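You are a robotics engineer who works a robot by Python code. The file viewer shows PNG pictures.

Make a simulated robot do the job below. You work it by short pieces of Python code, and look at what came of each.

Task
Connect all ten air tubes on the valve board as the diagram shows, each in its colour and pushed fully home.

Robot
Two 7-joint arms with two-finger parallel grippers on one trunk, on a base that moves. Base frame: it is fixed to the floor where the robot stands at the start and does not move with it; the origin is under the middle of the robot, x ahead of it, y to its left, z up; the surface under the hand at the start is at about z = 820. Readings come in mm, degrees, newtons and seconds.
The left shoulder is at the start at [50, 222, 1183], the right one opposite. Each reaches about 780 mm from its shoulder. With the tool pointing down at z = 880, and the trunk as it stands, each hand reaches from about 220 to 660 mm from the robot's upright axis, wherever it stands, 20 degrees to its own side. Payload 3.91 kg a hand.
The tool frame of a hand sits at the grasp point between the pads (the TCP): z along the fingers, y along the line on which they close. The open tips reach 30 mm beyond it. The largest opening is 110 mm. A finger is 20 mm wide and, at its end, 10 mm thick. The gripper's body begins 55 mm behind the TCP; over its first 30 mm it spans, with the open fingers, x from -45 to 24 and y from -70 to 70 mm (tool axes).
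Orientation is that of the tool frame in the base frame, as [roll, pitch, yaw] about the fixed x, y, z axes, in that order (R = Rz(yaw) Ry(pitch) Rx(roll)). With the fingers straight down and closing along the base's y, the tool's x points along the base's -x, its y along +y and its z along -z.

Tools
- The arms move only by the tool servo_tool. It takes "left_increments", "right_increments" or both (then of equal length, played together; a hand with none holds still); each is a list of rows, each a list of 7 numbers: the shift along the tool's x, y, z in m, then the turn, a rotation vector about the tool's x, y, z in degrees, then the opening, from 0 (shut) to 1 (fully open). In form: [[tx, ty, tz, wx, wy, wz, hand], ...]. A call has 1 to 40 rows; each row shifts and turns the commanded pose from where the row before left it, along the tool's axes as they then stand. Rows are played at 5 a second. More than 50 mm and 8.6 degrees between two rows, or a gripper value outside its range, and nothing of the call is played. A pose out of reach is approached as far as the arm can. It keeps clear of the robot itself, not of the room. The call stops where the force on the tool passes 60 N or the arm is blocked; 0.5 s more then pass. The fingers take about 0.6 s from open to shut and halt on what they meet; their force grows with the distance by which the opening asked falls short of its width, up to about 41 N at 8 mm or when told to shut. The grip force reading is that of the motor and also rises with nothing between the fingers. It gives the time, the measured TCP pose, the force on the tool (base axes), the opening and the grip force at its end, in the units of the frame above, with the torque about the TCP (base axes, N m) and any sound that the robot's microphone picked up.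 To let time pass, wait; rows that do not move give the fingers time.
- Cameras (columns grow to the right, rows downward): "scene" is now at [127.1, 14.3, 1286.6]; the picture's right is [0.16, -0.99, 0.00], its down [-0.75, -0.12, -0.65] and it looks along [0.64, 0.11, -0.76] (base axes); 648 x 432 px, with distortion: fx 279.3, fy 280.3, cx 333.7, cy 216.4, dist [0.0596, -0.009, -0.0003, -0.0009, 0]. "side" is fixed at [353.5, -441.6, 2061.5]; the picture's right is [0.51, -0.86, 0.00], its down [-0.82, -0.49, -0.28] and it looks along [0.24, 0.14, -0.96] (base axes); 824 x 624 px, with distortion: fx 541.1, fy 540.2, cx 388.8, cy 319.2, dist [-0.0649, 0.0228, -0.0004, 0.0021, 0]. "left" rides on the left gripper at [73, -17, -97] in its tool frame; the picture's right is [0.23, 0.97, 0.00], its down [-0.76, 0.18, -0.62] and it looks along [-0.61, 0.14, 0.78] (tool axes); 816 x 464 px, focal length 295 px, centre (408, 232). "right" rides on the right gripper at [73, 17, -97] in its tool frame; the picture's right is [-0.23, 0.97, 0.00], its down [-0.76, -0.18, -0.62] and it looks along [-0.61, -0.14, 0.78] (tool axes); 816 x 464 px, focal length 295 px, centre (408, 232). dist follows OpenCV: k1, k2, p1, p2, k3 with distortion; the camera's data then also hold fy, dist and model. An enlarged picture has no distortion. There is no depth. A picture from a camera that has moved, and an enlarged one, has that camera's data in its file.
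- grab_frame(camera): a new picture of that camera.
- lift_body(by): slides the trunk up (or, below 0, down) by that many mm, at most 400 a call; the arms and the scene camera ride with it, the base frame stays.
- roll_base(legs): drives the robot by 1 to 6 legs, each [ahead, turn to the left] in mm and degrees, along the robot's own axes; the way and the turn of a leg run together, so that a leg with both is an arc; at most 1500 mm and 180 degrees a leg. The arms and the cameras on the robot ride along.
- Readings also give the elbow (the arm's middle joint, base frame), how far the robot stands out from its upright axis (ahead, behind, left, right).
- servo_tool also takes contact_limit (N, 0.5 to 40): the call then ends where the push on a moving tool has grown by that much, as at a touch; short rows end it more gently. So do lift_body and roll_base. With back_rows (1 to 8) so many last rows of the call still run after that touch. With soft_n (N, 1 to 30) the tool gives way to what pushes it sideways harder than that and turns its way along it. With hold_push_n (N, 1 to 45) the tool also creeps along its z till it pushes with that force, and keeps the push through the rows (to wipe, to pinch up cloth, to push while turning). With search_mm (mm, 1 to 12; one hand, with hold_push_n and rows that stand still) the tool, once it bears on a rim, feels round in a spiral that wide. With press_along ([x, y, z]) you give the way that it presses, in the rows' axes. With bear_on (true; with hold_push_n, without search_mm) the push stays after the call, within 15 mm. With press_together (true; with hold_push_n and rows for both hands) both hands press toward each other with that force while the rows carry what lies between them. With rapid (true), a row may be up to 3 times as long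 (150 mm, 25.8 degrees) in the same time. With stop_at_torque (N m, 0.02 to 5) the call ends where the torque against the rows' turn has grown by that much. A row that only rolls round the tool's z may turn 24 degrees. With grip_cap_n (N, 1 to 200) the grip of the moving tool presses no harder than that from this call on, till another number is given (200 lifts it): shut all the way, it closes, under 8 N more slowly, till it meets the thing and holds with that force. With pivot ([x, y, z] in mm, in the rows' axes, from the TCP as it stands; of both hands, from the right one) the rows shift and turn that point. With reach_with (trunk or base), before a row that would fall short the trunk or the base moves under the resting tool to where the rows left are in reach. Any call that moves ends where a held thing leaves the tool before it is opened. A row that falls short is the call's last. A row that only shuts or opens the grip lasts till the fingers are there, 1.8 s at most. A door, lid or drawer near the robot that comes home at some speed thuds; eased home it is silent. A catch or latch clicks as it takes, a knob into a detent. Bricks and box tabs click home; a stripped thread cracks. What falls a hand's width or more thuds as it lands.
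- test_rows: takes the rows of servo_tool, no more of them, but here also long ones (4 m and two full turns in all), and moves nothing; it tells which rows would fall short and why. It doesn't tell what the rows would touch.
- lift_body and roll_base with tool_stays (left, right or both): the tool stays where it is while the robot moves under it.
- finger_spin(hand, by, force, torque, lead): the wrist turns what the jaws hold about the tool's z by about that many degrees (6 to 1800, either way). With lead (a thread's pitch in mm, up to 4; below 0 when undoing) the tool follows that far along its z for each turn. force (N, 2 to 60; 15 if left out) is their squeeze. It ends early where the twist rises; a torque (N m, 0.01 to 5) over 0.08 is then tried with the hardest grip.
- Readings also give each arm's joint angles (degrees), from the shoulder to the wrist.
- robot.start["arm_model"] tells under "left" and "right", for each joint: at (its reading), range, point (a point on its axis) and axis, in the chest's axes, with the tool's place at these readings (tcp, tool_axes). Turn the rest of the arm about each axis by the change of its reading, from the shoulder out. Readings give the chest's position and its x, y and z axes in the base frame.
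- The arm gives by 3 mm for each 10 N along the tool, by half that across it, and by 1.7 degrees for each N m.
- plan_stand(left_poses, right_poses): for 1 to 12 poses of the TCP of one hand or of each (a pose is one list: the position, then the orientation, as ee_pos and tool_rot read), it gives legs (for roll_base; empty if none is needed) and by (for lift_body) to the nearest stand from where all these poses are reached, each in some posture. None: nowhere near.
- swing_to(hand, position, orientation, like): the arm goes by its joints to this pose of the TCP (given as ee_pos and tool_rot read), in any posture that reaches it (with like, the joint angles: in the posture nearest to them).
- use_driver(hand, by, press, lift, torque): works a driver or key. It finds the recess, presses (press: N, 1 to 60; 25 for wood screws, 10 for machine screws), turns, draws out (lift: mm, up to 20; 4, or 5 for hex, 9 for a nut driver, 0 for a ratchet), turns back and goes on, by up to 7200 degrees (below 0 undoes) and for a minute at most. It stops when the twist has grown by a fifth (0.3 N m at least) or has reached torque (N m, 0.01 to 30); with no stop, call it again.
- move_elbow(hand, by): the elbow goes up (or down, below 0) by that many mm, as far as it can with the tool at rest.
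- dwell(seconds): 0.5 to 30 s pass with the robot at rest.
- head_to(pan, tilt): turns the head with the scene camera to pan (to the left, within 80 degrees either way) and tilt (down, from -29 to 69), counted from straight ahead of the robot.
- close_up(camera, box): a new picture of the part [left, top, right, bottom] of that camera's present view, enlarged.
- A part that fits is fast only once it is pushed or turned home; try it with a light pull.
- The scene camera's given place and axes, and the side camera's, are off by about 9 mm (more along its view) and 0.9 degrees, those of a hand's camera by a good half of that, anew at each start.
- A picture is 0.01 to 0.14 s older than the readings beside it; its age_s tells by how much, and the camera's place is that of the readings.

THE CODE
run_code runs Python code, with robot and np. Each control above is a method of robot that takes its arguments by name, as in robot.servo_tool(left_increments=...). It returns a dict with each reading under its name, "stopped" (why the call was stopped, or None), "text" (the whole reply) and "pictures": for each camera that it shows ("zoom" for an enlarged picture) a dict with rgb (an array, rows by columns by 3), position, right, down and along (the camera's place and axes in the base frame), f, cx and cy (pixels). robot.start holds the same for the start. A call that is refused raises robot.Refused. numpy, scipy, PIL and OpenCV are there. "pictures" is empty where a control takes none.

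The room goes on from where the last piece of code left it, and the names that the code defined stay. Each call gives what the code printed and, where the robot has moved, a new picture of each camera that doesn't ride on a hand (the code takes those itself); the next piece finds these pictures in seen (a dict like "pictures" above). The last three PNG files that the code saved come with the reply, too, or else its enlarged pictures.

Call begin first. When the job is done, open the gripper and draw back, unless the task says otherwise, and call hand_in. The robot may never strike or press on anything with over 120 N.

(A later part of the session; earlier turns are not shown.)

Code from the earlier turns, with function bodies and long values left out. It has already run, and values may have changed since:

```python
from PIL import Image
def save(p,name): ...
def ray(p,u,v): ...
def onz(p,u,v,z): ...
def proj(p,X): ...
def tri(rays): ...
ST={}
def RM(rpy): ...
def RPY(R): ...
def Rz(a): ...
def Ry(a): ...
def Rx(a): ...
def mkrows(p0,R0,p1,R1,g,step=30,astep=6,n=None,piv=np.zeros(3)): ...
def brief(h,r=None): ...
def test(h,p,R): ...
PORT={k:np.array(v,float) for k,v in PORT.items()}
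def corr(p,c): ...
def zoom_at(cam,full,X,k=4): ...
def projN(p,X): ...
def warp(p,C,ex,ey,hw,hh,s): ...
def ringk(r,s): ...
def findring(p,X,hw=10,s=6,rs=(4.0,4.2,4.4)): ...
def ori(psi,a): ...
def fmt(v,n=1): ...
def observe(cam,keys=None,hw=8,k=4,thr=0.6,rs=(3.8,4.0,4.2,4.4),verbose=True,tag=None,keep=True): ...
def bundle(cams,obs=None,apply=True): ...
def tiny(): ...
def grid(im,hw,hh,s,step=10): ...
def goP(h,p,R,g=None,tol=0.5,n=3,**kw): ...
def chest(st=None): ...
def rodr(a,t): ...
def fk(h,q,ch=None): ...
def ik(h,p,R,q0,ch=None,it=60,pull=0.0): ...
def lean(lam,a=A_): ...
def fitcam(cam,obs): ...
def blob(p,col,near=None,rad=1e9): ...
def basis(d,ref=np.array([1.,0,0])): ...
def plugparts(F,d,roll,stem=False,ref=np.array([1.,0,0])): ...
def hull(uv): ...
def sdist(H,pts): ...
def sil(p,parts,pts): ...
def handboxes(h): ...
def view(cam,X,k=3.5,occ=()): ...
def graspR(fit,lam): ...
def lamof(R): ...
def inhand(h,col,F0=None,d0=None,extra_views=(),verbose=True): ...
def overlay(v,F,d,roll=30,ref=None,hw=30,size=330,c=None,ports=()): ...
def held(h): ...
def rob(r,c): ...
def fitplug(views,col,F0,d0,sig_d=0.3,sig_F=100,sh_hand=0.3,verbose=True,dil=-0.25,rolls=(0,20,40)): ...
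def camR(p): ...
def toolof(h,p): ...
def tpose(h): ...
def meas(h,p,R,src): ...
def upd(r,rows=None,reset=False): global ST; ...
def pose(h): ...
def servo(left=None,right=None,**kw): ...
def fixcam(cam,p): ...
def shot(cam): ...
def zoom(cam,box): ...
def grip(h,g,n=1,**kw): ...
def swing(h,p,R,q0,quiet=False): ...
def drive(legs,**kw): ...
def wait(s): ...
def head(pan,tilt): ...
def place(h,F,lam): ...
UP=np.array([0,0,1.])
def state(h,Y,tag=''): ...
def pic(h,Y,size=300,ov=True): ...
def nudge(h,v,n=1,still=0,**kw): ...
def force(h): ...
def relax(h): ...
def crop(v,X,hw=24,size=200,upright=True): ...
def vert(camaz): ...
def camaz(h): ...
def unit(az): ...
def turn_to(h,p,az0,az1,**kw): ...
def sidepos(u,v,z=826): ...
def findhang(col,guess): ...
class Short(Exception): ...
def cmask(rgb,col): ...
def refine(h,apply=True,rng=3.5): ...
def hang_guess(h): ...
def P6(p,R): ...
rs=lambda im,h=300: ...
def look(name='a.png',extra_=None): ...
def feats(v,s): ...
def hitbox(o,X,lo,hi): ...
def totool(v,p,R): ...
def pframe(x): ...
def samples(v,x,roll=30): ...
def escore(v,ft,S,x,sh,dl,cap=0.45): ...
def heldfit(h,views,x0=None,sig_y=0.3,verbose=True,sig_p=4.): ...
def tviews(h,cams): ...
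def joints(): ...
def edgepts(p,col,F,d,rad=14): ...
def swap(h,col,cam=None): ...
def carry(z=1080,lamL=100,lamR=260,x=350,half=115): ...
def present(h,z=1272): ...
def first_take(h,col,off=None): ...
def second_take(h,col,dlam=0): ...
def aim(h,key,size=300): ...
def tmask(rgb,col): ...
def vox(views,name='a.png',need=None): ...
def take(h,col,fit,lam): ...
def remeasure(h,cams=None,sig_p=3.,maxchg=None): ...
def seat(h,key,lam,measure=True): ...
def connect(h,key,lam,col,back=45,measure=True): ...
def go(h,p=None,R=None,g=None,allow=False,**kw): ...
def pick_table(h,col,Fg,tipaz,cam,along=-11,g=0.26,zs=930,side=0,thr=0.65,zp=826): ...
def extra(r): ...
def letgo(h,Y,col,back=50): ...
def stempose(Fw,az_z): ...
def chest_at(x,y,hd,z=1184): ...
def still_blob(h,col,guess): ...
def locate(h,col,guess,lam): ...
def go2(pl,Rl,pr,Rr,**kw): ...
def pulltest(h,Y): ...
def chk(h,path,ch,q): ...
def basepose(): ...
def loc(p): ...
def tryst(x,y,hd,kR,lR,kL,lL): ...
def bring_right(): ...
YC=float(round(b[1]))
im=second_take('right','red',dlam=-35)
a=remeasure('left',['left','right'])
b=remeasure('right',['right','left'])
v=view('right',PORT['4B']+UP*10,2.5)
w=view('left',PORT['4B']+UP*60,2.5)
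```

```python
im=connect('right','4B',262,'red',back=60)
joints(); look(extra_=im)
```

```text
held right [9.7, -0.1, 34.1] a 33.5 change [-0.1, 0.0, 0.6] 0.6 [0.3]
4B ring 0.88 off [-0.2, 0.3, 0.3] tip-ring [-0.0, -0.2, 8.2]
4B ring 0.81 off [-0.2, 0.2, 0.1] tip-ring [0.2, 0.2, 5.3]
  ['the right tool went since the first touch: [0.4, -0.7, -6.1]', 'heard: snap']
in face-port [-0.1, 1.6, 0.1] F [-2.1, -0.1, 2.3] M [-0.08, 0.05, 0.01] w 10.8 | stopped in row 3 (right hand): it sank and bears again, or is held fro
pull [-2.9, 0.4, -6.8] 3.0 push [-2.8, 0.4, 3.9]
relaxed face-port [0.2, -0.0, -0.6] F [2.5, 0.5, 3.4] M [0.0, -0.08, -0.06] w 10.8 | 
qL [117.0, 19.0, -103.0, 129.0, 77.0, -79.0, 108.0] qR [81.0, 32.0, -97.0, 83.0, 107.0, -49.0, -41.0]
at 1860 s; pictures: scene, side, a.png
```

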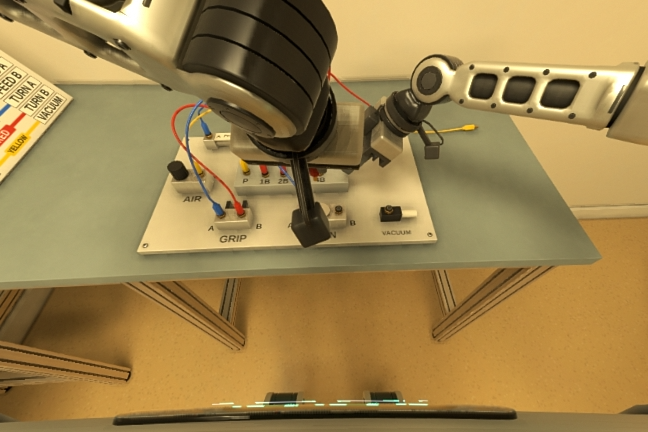

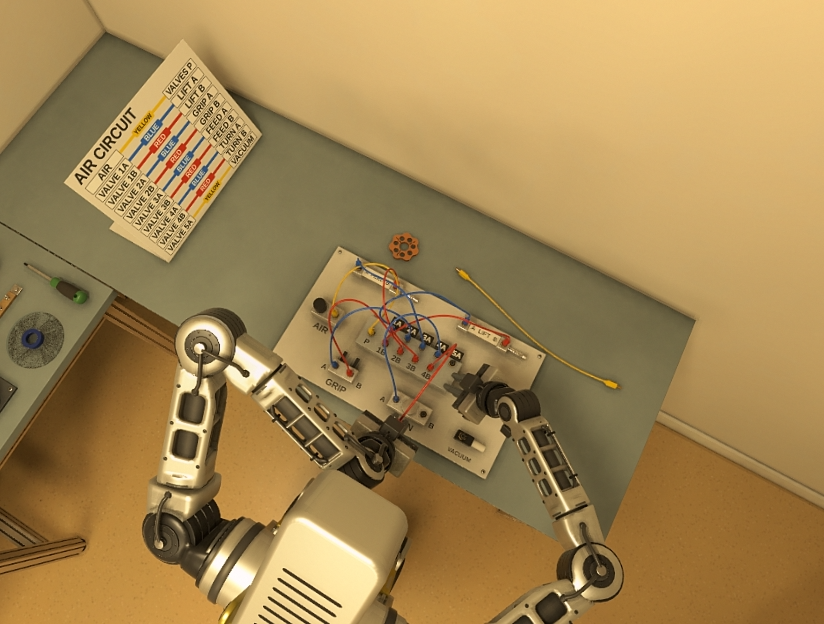

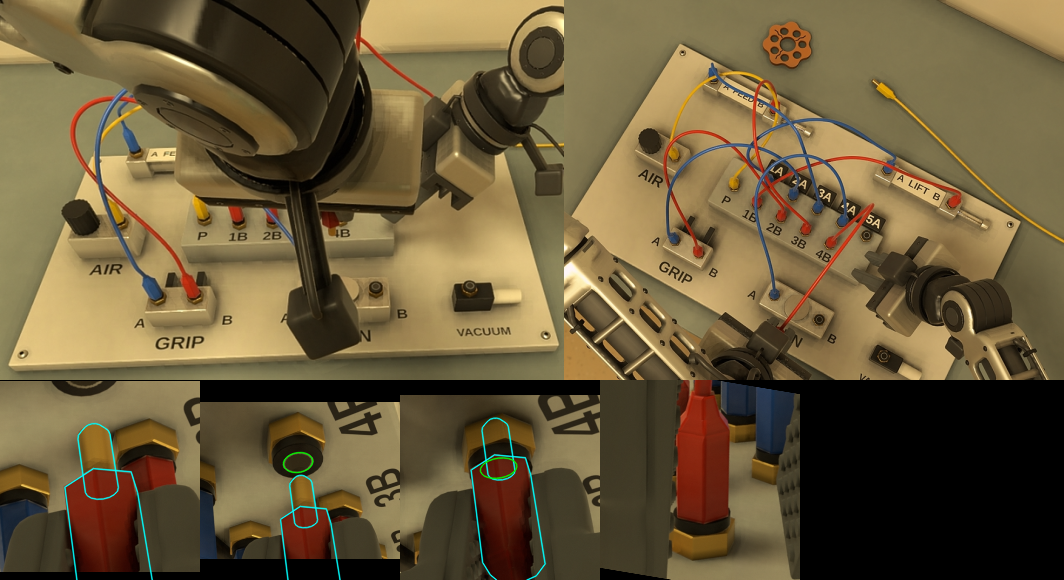

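```python
p,R=pose('right')
go('right',p+unit(250)*55+UP*25,R,step=10,contact_limit=5)
go('right',[530,-660,1040],lean(258),step=15,contact_limit=6)
go('left',*place('left',[470,-405,1010],205),step=10,astep=3)
go('left',*place('left',[480,-430,965],220),step=8,astep=3,contact_limit=5)
go('left',*place('left',[496,-452,925],220),step=8,astep=3,contact_limit=5)
go('left',*place('left',PORT['TB']+UP*36,220),step=6,contact_limit=5)
brief('left'); joints()
v=view('left',PORT['TB']+UP*10,2.5); w=view('right',PORT['TB']+UP*60,2.0)
look(extra_=np.hstack([rs(v['rgb'],300),rs(w['rgb'],300)]))
```

```text
left pos [495.4, -462.5, 943.5] rot [179.9, 31.5, -140.1] F [0.5, -0.3, 0.0] w 10.9 gf 41.0 stop None
qL [100.0, -6.0, -115.0, 93.0, 77.0, -87.0, 140.0] qR [94.0, 63.0, -92.0, 102.0, 112.0, -68.0, -43.0]
at 1878 s; pictures: scene, side, a.png
```

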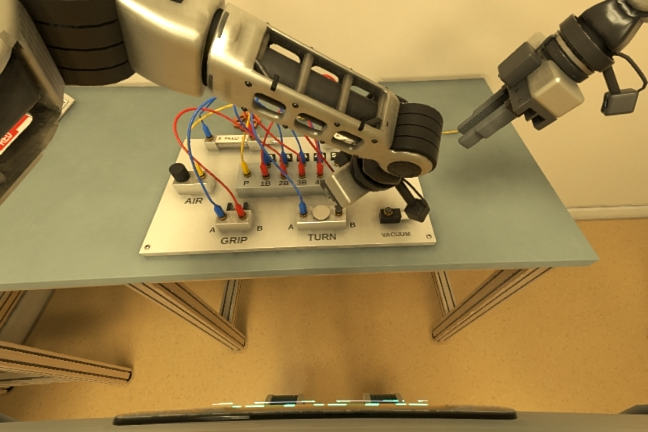

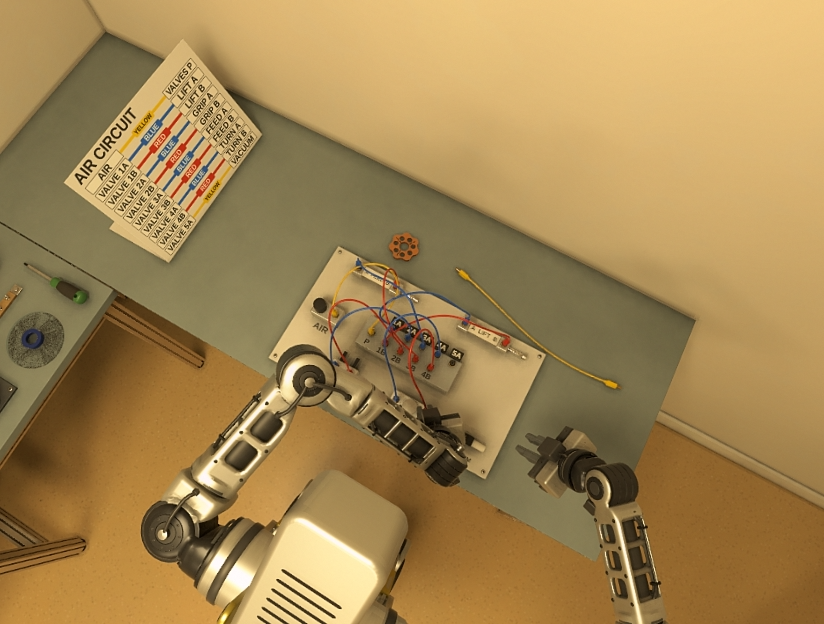

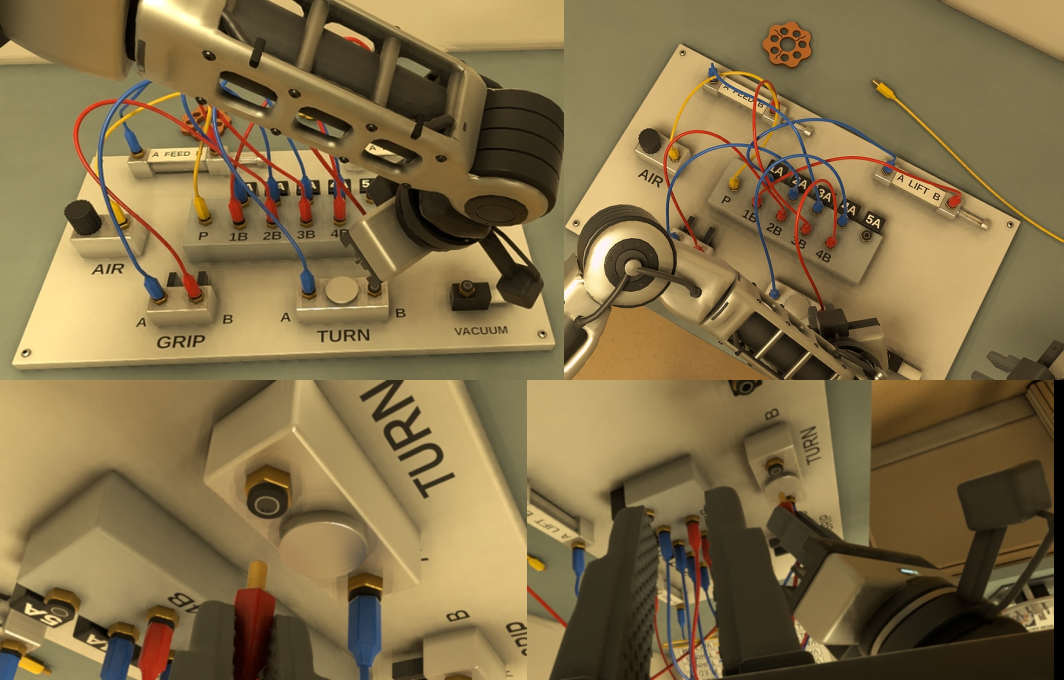

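```python
print(ST['left_elbow'])
im=connect('left','TB',220,'red',back=55)
joints(); look(extra_=im)
```

```text
[417.1, -265.9, 1226.1]
held left [8.7, 0.0, 36.6] a 32.8 change [-0.3, 0.0, 0.8] 1.2 [0.34]
TB ring 0.89 off [-0.1, 0.5, 0.4] tip-ring [0.3, -0.7, 8.6]
TB ring 0.81 off [-0.3, 0.4, 0.2] tip-ring [0.4, 0.4, 5.3]
  ['the left tool went since the first touch: [-0.7, -1.5, -6.5]', 'heard: snap']
in face-port [-0.7, -1.4, 0.1] F [-1.3, 0.5, 3.4] M [-0.02, 0.11, 0.05] w 10.9 | stopped in row 3 (left hand): it sank and bears again, or is held from
pull [-1.3, -1.0, -9.0] 3.0 push [-3.4, 2.3, 8.3]
relaxed face-port [-0.5, -1.2, -0.0] F [-0.4, 0.2, 2.8] M [-0.01, 0.0, 0.01] w 10.9 | 
qL [94.0, -16.0, -115.0, 89.0, 75.0, -94.0, 148.0] qR [94.0, 63.0, -92.0, 102.0, 112.0, -68.0, -43.0]
at 1897 s; pictures: scene, side, a.png
```

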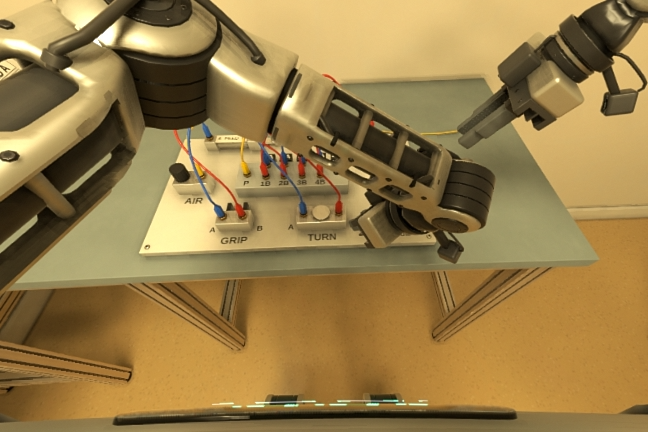

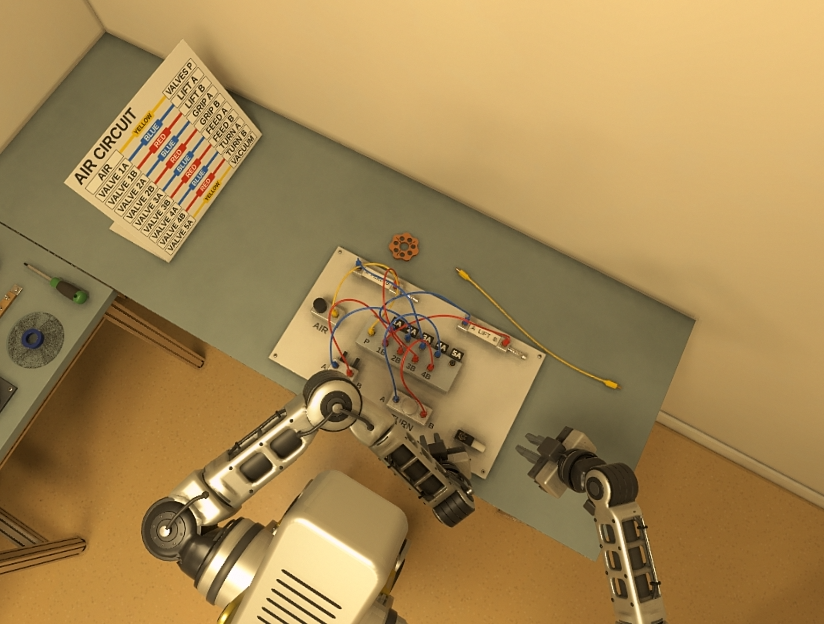

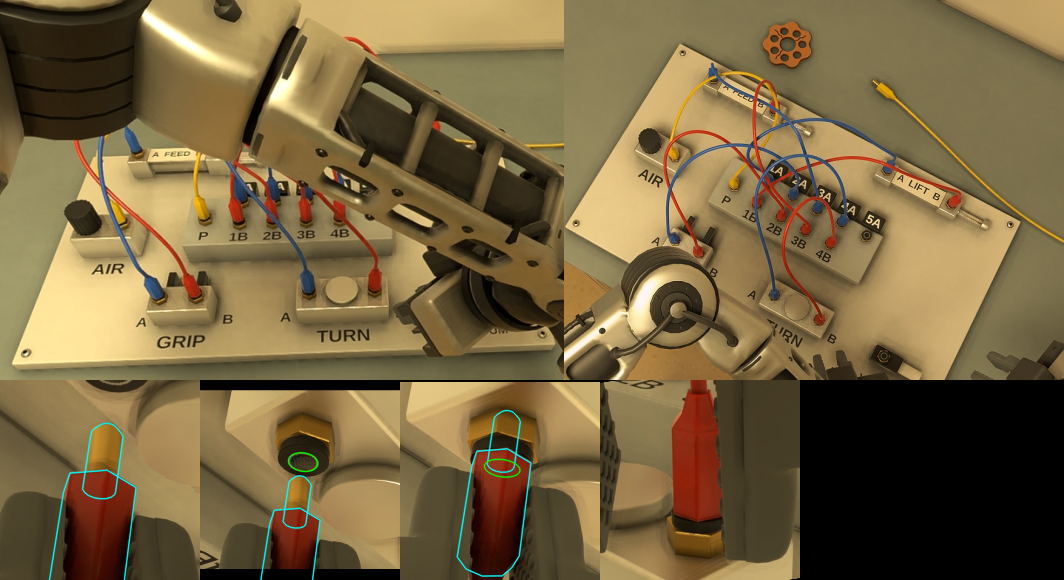

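```python
p,R=pose('left')
go('left',p+[-10,0,75],lean(205),step=10,astep=3,contact_limit=5)
go('left',[430,-400,1110],lean(160),step=15,astep=4)
hd=basepose()[1]
go2(loc([400,130,1175]),lean(100+hd),loc([480,-260,1150]),lean(262+hd,10),step=20,astep=4)
drive([[0,-25],[125,0],[0,45]])
head(-35,45); joints()
for n,uv in dict(yR=(611,383),ytip=(619,387),yback=(600,379),corner=(546,352)).items(): print(n,fmt(sidepos(*uv,826),0))
go('right',[770,-740,1080],vert(275),step=15,astep=4,contact_limit=8)
go('right',[790,-805,960],vert(276),step=15,astep=4,g=0.6); joints()
save(shot('right'),'a.png')
```

```text
base [185.8, -491.3, 18.8] None
qL [107.0, 54.0, -81.0, 111.0, 118.0, -79.0, -19.0] qR [110.0, 52.0, -91.0, 86.0, 109.0, -98.0, -45.0]
yR [792.0, -796.0, 826.0]
ytip [793.0, -816.0, 826.0]
yback [787.0, -770.0, 826.0]
corner [780.0, -632.0, 826.0]
qL [108.0, 53.0, -81.0, 110.0, 119.0, -80.0, -19.0] qR [92.0, 67.0, -99.0, 72.0, 93.0, -83.0, -73.0]
at 1922 s; pictures: scene, side, a.png
```

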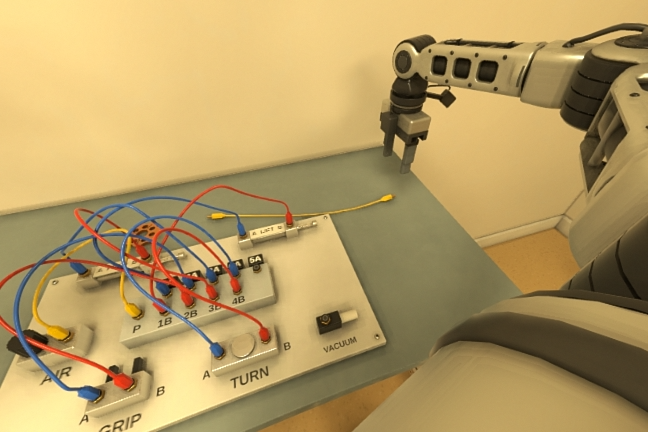

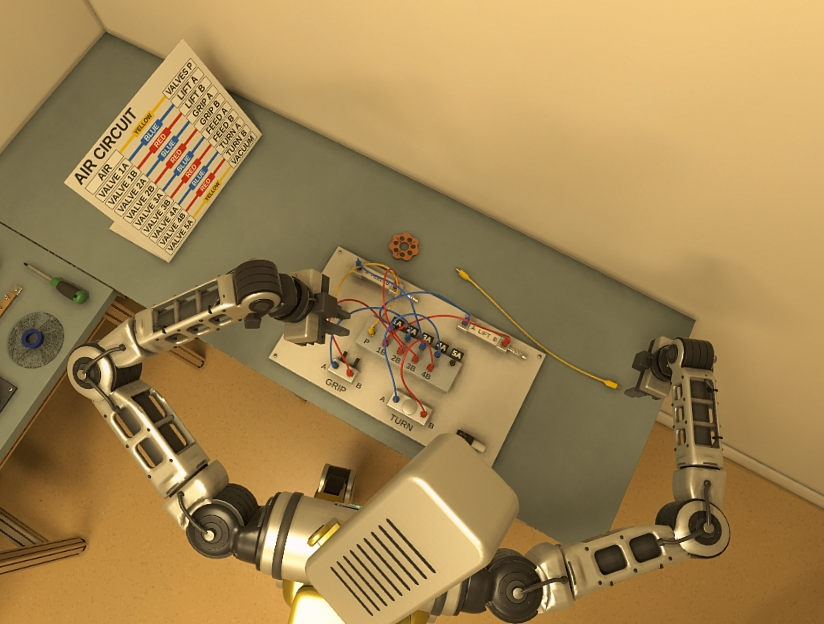

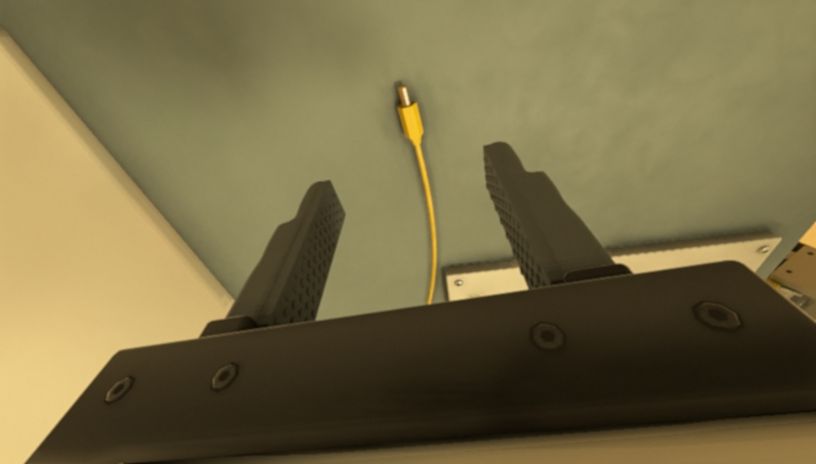

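```python
v=shot('right'); X=onz(v,410,122,826); T=onz(v,403,92,826); az=np.degrees(np.arctan2(*(T-X)[[1,0]]))%360; print(fmt(X),az)
im=pick_table('right','yellow',X+11*unit(az),az,az,zs=935)
Image.fromarray(im).save('a.png')
go('right',[805,-800,890],step=10)
go('right',[840,-810,970],ori(102,-12),step=15,astep=3)
go('right',[865,-820,1090],ori(120,-30),step=15,astep=3); joints()
```

```text
[790.0, -796.6, 826.0] 275.73028341841575
blob [788.5, -796.4, 826.0]
fit F [790.0, -808.6, 825.5] d [0.114, -0.992, 0.047] roll 57 [(144, 0.96, [0.0, 0.0, -0.3])]
width 12.3 40.9 [0.2, -0.8, 0.8]
qL [107.0, 54.0, -81.0, 111.0, 118.0, -79.0, -19.0] qR [105.0, 56.0, -102.0, 66.0, 67.0, -92.0, -94.0]
at 1934 s; pictures: scene, side, a.png
```

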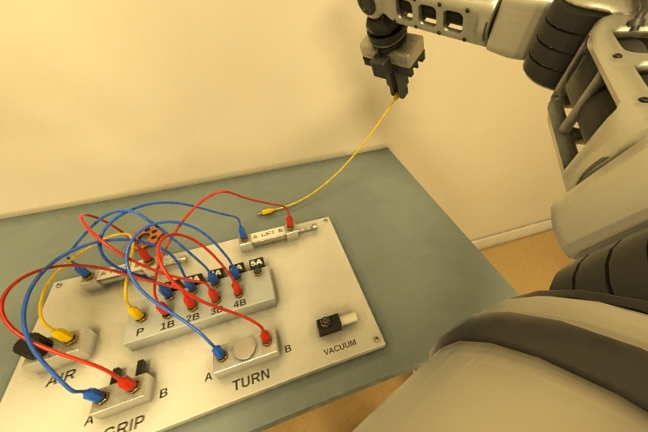

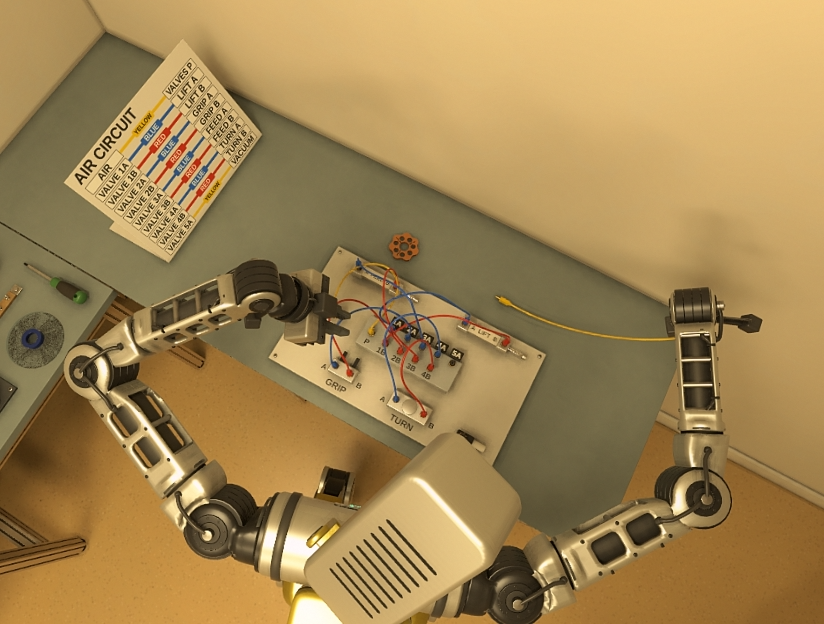

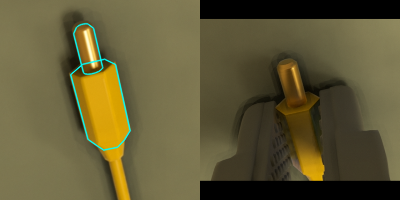

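```python
go('right',[865,-830,1220],ori(135,-48),step=12,astep=3)
go('right',[850,-845,1300],ori(140,-58),step=8,astep=3)
go('right',[800,-870,1365],ori(140,-62),step=8,astep=3); joints()
drive([[0,-basepose()[1]]],tool_stays='right'); joints()
b,hd=basepose()
drive([[(-47-b[0]),0]]); brief('right')
b,hd=basepose(); YC=float(round(b[1])); print(YC,hd); head(0,50)
go('left',[360,YC+157,1000],lean(100),step=15,astep=4)
bring_right(); wait(8); joints()
save(view('scene',np.array([315,YC-50,860.]),2.5),'a.png')
```

```text
qL [108.0, 53.0, -81.0, 110.0, 119.0, -79.0, -19.0] qR [137.0, 65.0, -99.0, 85.0, 46.0, -100.0, -124.0]
base [191.6, -492.7, -0.2] None
qL [108.0, 53.0, -81.0, 110.0, 119.0, -80.0, -19.0] qR [125.0, 38.0, -96.0, 66.0, 53.0, -88.0, -121.0]
base [-46.1, -494.0, -0.2] None
right pos [562.7, -871.8, 1364.2] rot [179.0, -61.9, -39.2] F [0.3, 0.0, -0.1] w 12.3 gf 41.0 stop None
-494.0 -0.2
qL [87.0, 62.0, -91.0, 117.0, 101.0, -61.0, -29.0] qR [150.0, 27.0, -113.0, 92.0, 141.0, -98.0, -32.0]
at 1973 s; pictures: scene, side, a.png
```

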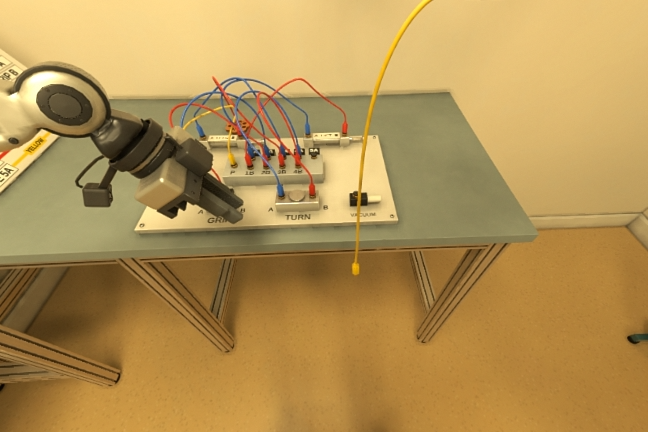

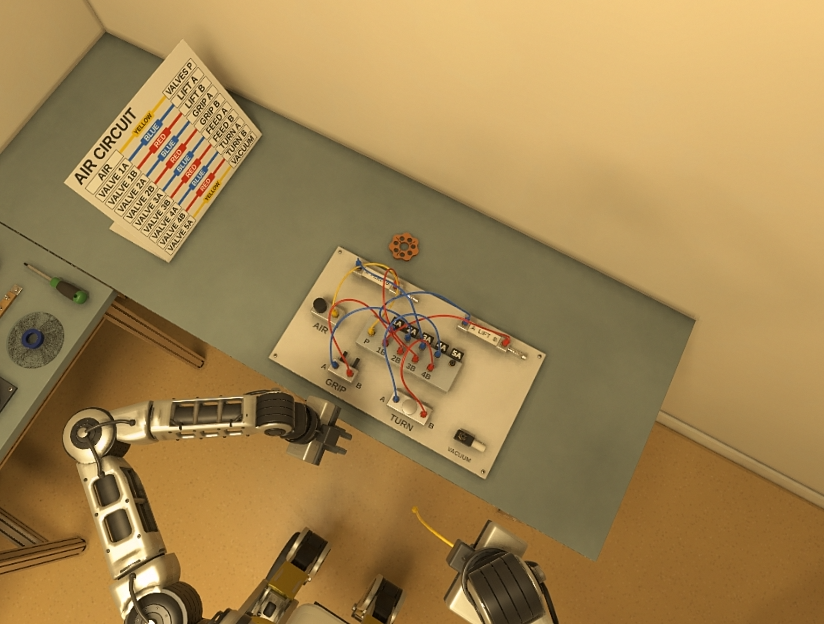

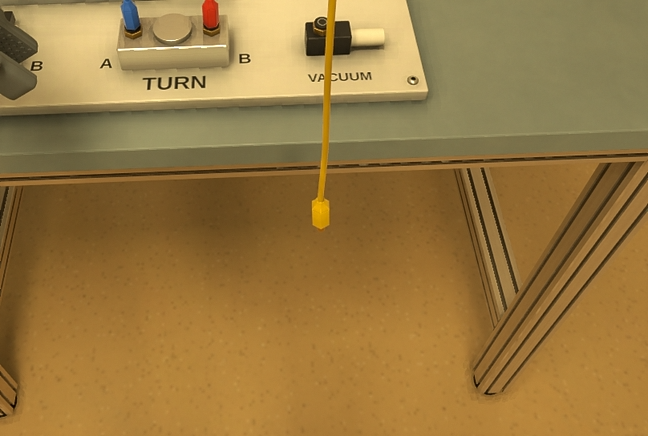

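```python
wait(4)
im=first_take('right','yellow',off=np.array([3,66,0.])); Image.fromarray(im).save('a.png')
```

```text
guess [316.7, -541.5, 861.2]
blob [320.8, -539.0, 859.8] [0.9, 0.9] depth by size [234.0, 264.0] 241
fit F [320.7, -537.3, 848.5] d [-0.003, -0.025, -1.0] roll 53 [(122, 0.92, [0.0, 0.1, -0.3]), (133, 0.9, [-0.0, -0.1, -0.2])]
grasp a 30.7
pre [9.5, 2.4, 33.2] [0.502, -0.005, 0.865] [(120, 0.8, [-0.0, 0.0, -0.3])] moved [0.8, 1.6, -0.4]
pre [8.9, -0.4, 33.8] [0.511, -0.009, 0.859] [(119, 0.81, [-0.0, 0.0, -0.3])] moved [0.7, 1.3, -0.1]
lam 127 width 11.0 gf 40.9
held left [8.3, 0.1, 33.7] a 32.0 change [-0.6, 0.1, -0.2] 1.3 [0.38]
qL [68.0, 26.0, -97.0, 118.0, 43.0, -62.0, 48.0] qR [150.0, 27.0, -114.0, 91.0, 141.0, -98.0, -32.0]
at 1993 s; pictures: scene, side, a.png
```

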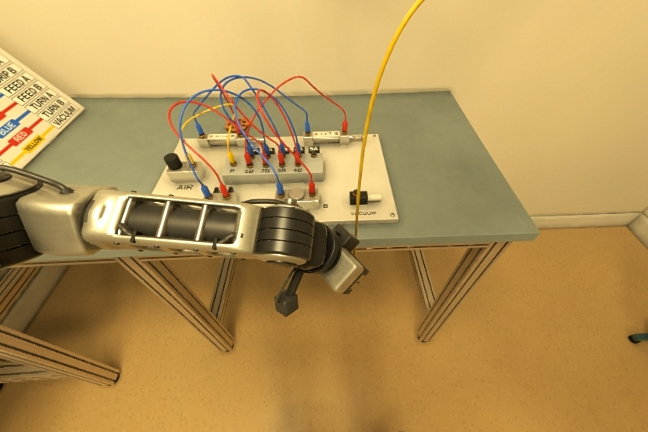

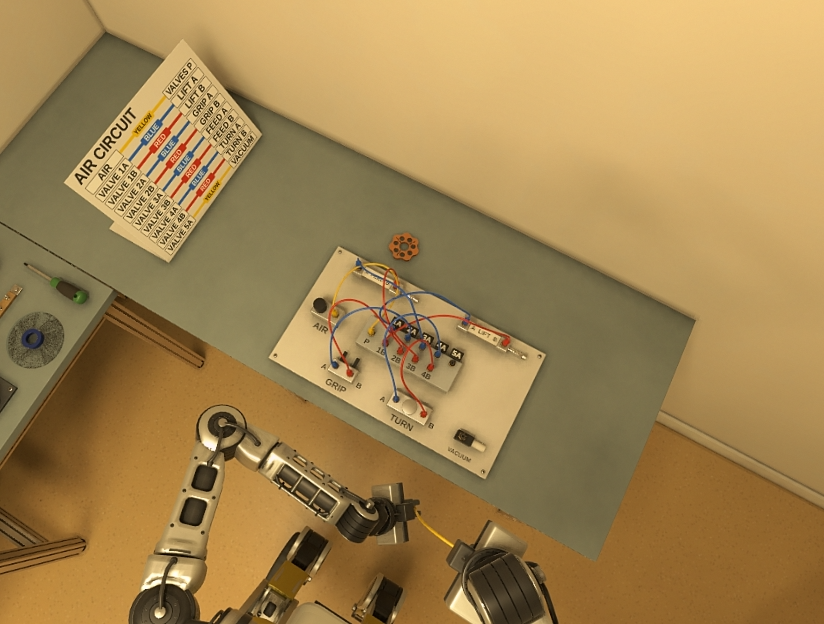

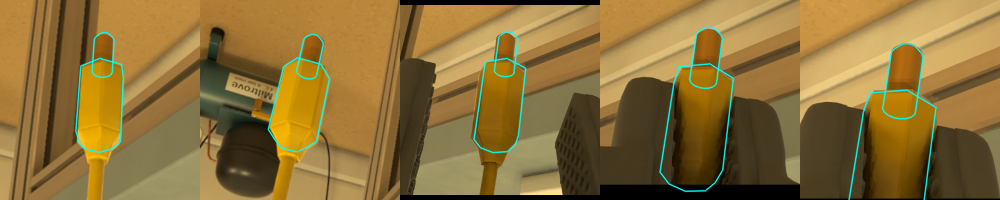

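```python
swap('right','yellow'); wait(10)
im=second_take('right','yellow',dlam=-42); Image.fromarray(im).save('a.png')
```

```text
qL [128.0, 34.0, -89.0, 100.0, 126.0, -106.0, -18.0] qR [129.0, 45.0, -122.0, 109.0, 114.0, -80.0, -37.0]
guess [314.5, -451.0, 858.3]
blob [309.6, -435.8, 857.3] [0.2, 0.2] depth by size [238.0, 238.0] 243
fit F [309.1, -435.5, 846.3] d [-0.038, 0.099, -0.994] roll 26 [(127, 0.87, [-0.1, 0.1, -0.3]), (126, 0.98, [0.1, -0.1, -0.3])]
grasp a 30.4
pre [8.4, 0.2, 34.3] [0.512, 0.011, 0.859] [(126, 0.94, [0.0, 0.0, -0.3])] moved [0.3, 0.6, -0.2]
lam 214 width 10.6 gf 41.2
held right [6.9, -0.1, 36.6] a 33.0 change [-1.5, -0.1, 2.3] 2.2 [0.35]
qL [128.0, 34.0, -89.0, 100.0, 126.0, -105.0, -18.0] qR [75.0, 18.0, -106.0, 118.0, 36.0, -66.0, 82.0]
at 2028 s; pictures: scene, side, a.png
```

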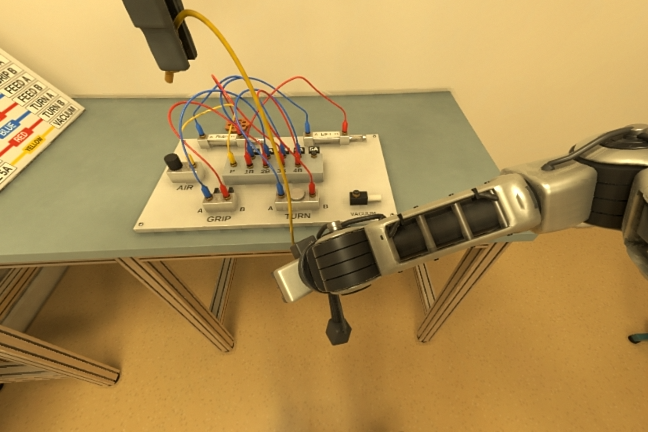

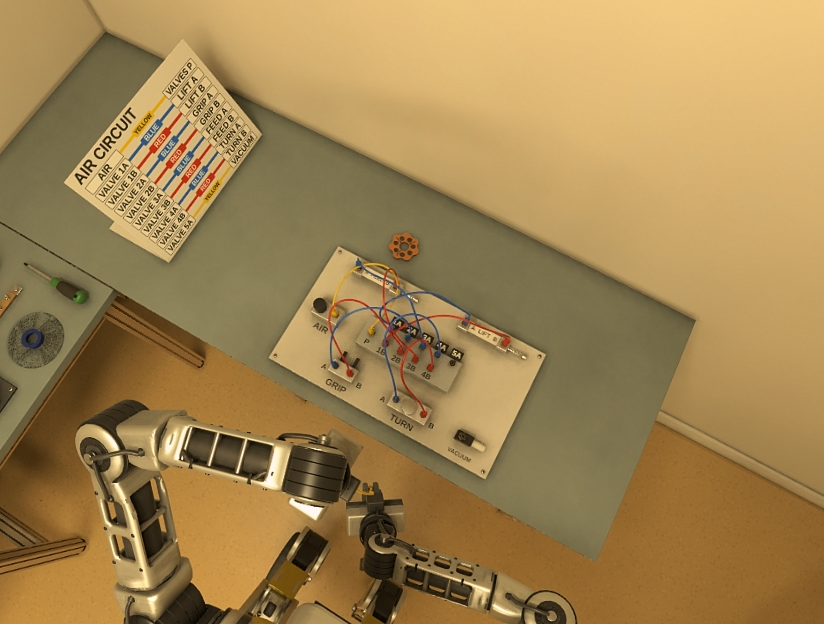

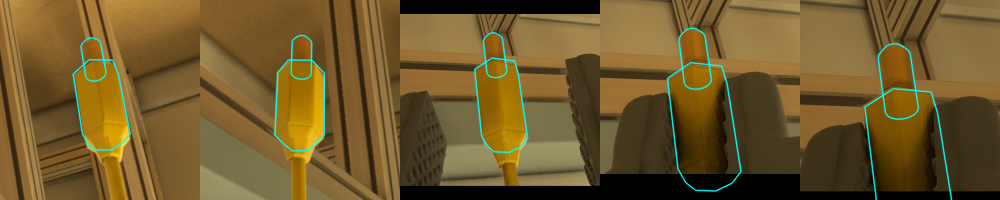

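```python
go('right',*place('right',[320,YC-40,900],230),step=12,astep=3)
carry(1115,105,245)
drive([[0,-15],[130,0],[0,15]])
a=remeasure('left',['left','right']); b=remeasure('right',['right','left'])
head(0,55); joints()
look(extra_=np.hstack([a,b]))
```

```text
base [78.3, -527.4, -0.6] None
held left [8.9, 0.1, 32.9] a 31.0 change [0.6, -0.0, -0.7] -1.0 [0.36, 0.3]
held right [8.1, -0.0, 33.6] a 31.1 change [1.2, 0.1, -3.0] -1.9 [0.34, 0.33]
qL [111.0, 58.0, -89.0, 117.0, 116.0, -70.0, -13.0] qR [118.0, 58.0, -96.0, 121.0, 114.0, -65.0, -2.0]
at 2038 s; pictures: scene, side, a.png
```

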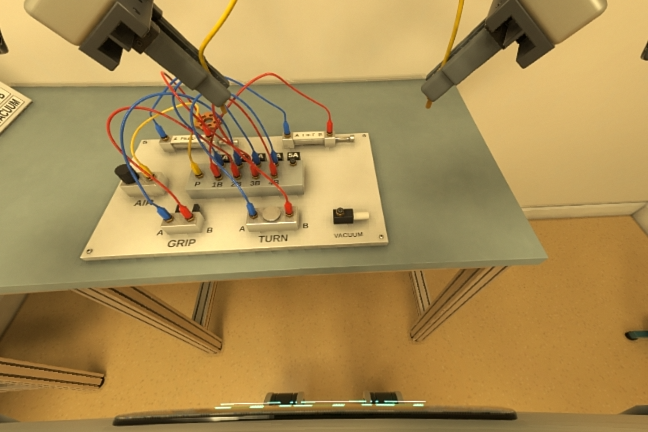

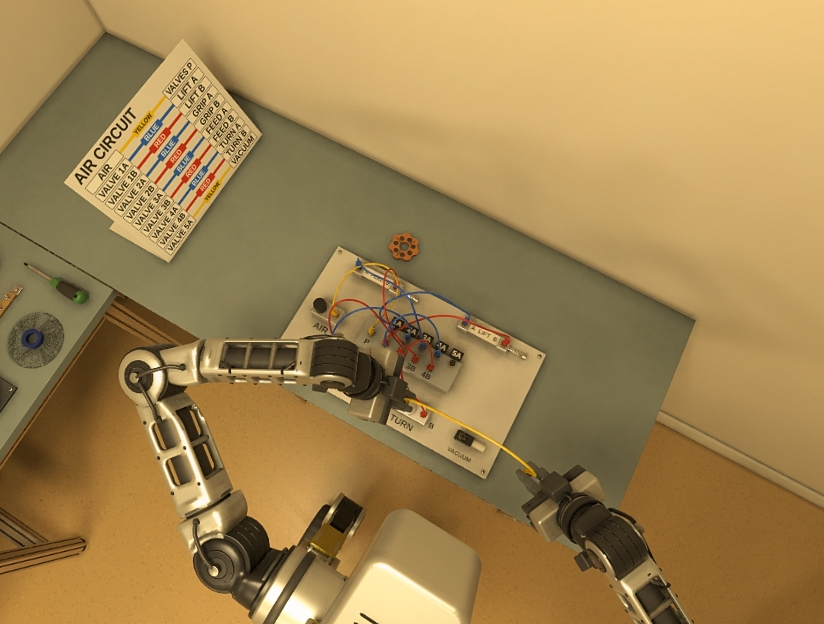

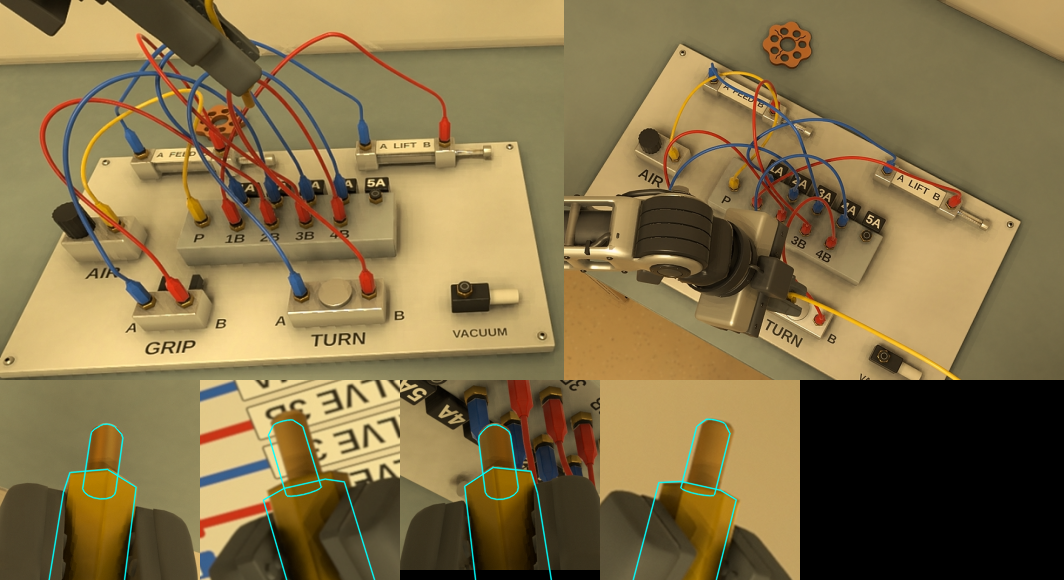

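```python
go2(*place('left',[450,-430,1090],145),*place('right',[560,-570,1010],248),step=12,astep=3)
go2(*place('left',[440,-445,1050],170),*place('right',[615,-497,928],248),step=10,astep=3)
go('right',*place('right',PORT['5A']+UP*36,248),step=6,contact_limit=5)
brief('right'); joints()
v=view('right',PORT['5A']+UP*10,2.5); w=view('left',PORT['5A']+UP*60,2.5)
look(extra_=np.hstack([rs(v['rgb'],300),rs(w['rgb'],300)]))
```

```text
right pos [632.4, -465.5, 942.9] rot [179.8, 31.1, -112.2] F [0.1, 0.2, -1.2] w 10.6 gf 40.8 stop None
qL [119.0, 38.0, -101.0, 139.0, 79.0, -79.0, 94.0] qR [88.0, 8.0, -102.0, 65.0, 102.0, -47.0, -16.0]
at 2047 s; pictures: scene, side, a.png
```

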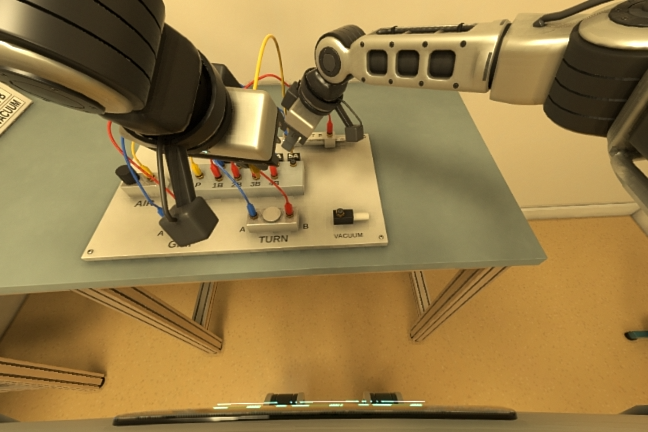

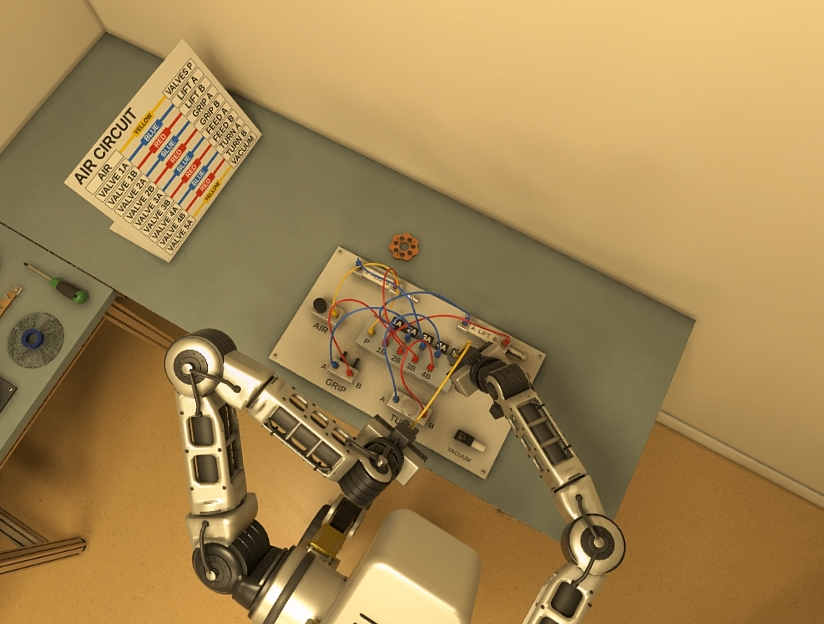

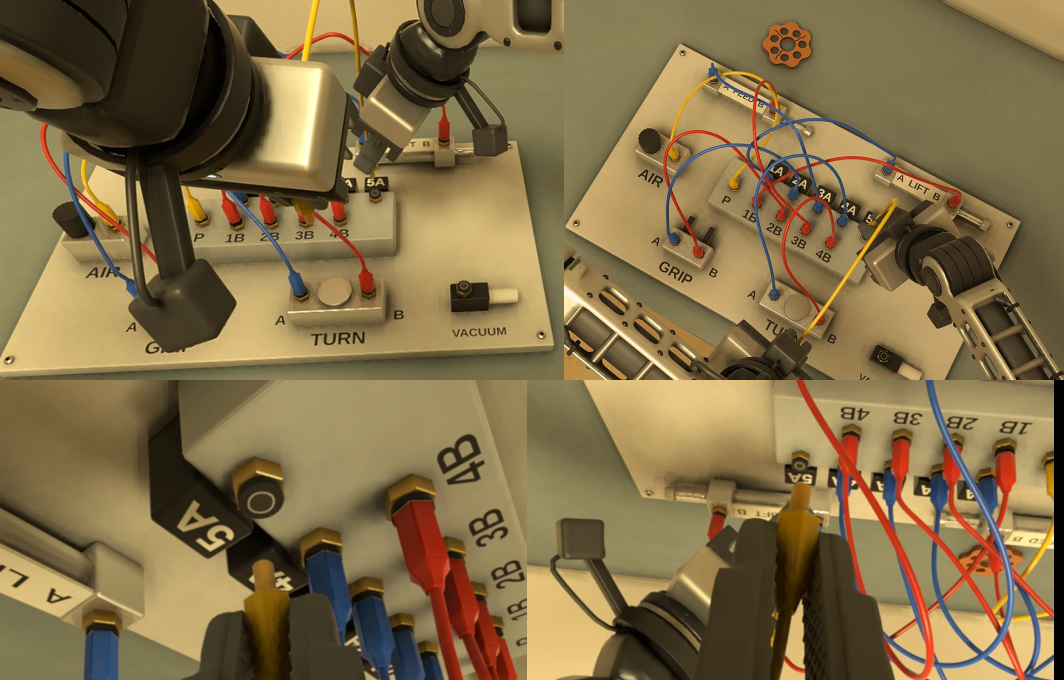

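```python
im=connect('right','5A',248,'yellow',back=60)
joints(); look(extra_=im)
```

```text
held right [7.9, -0.1, 34.2] a 32.8 change [-0.2, -0.1, 0.6] 1.7 [0.32]
5A ring 0.86 off [-0.3, 0.3, 0.2] tip-ring [0.4, -0.2, 8.9]
5A ring 0.67 off [-0.4, 0.5, 0.3] tip-ring [0.2, -0.1, 4.6]
  ['the right tool went since the first touch: [0.0, -0.1, -8.4]', 'heard: snap']
in face-port [0.1, 0.0, 0.9] F [-1.3, -0.2, 2.8] M [-0.09, 0.13, 0.02] w 10.6 | stopped in row 3 (right hand): it sank and bears again, or is held fro
pull [-1.1, 0.3, -8.6] 3.0 push [-4.6, -2.2, 2.5]
relaxed face-port [-0.1, -1.2, 0.5] F [2.8, 2.7, 1.0] M [0.06, -0.04, -0.03] w 10.6 | 
qL [119.0, 38.0, -101.0, 139.0, 79.0, -79.0, 94.0] qR [85.0, 22.0, -102.0, 81.0, 94.0, -42.0, -13.0]
at 2068 s; pictures: scene, side, a.png
```

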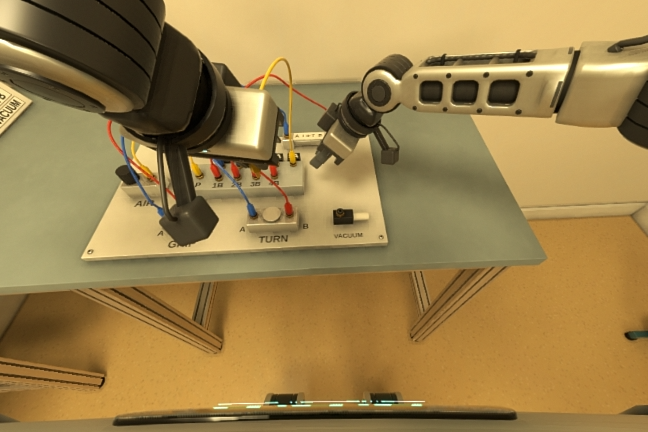

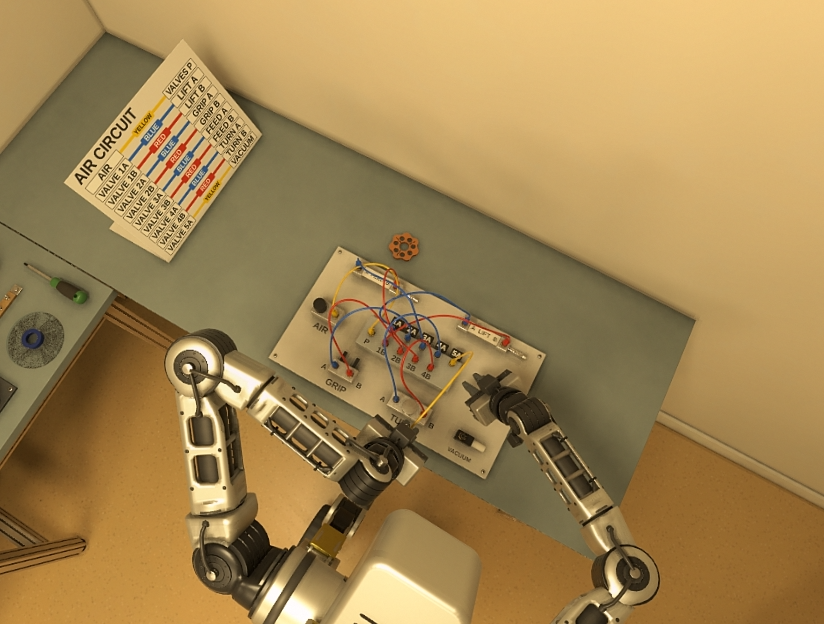

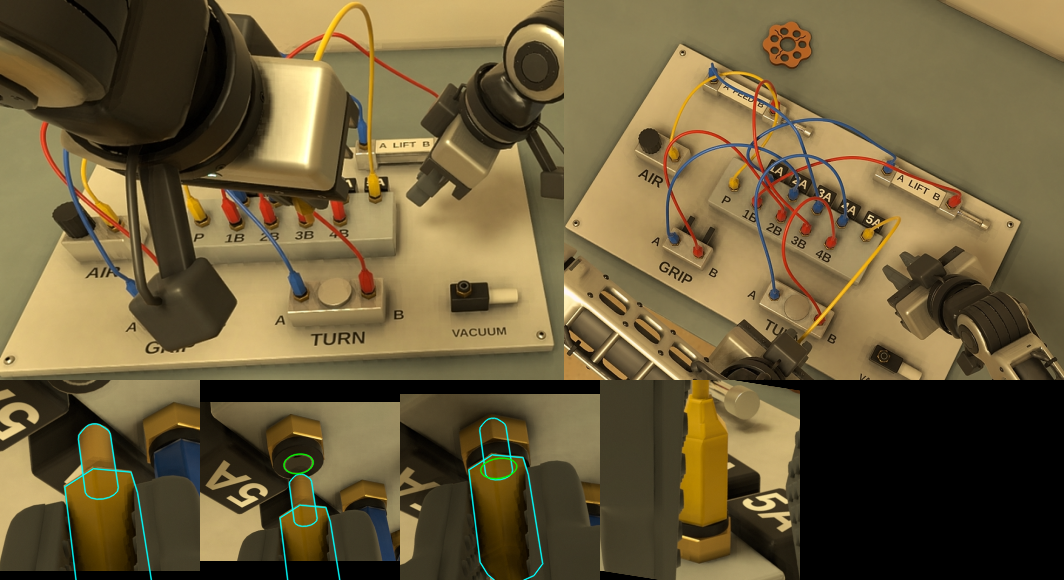

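```python
p,R=pose('right')
go('right',p+unit(255)*60+UP*25,R,step=10,contact_limit=5)
go('right',[560,-770,1040],lean(262),step=15,contact_limit=6)
go('left',*place('left',[460,-500,1010],195),step=10,astep=3)
go('left',*place('left',[490,-545,940],208),step=8,astep=3,contact_limit=5)
go('left',*place('left',PORT['VAC']+UP*36,208),step=6,contact_limit=5)
brief('left'); joints(); print(ST['left_elbow'])
v=view('left',PORT['VAC']+UP*10,2.5); w=view('right',PORT['VAC']+UP*60,2.0)
look(extra_=np.hstack([rs(v['rgb'],300),rs(w['rgb'],300)]))
```

```text
left pos [497.3, -559.3, 933.8] rot [179.9, 31.2, -152.1] F [-0.4, 0.4, 0.0] w 10.9 gf 40.7 stop None
qL [98.0, -3.0, -114.0, 97.0, 70.0, -85.0, 132.0] qR [95.0, 59.0, -94.0, 92.0, 116.0, -72.0, -53.0]
[430.1, -343.4, 1217.4]
at 2089 s; pictures: scene, side, a.png
```

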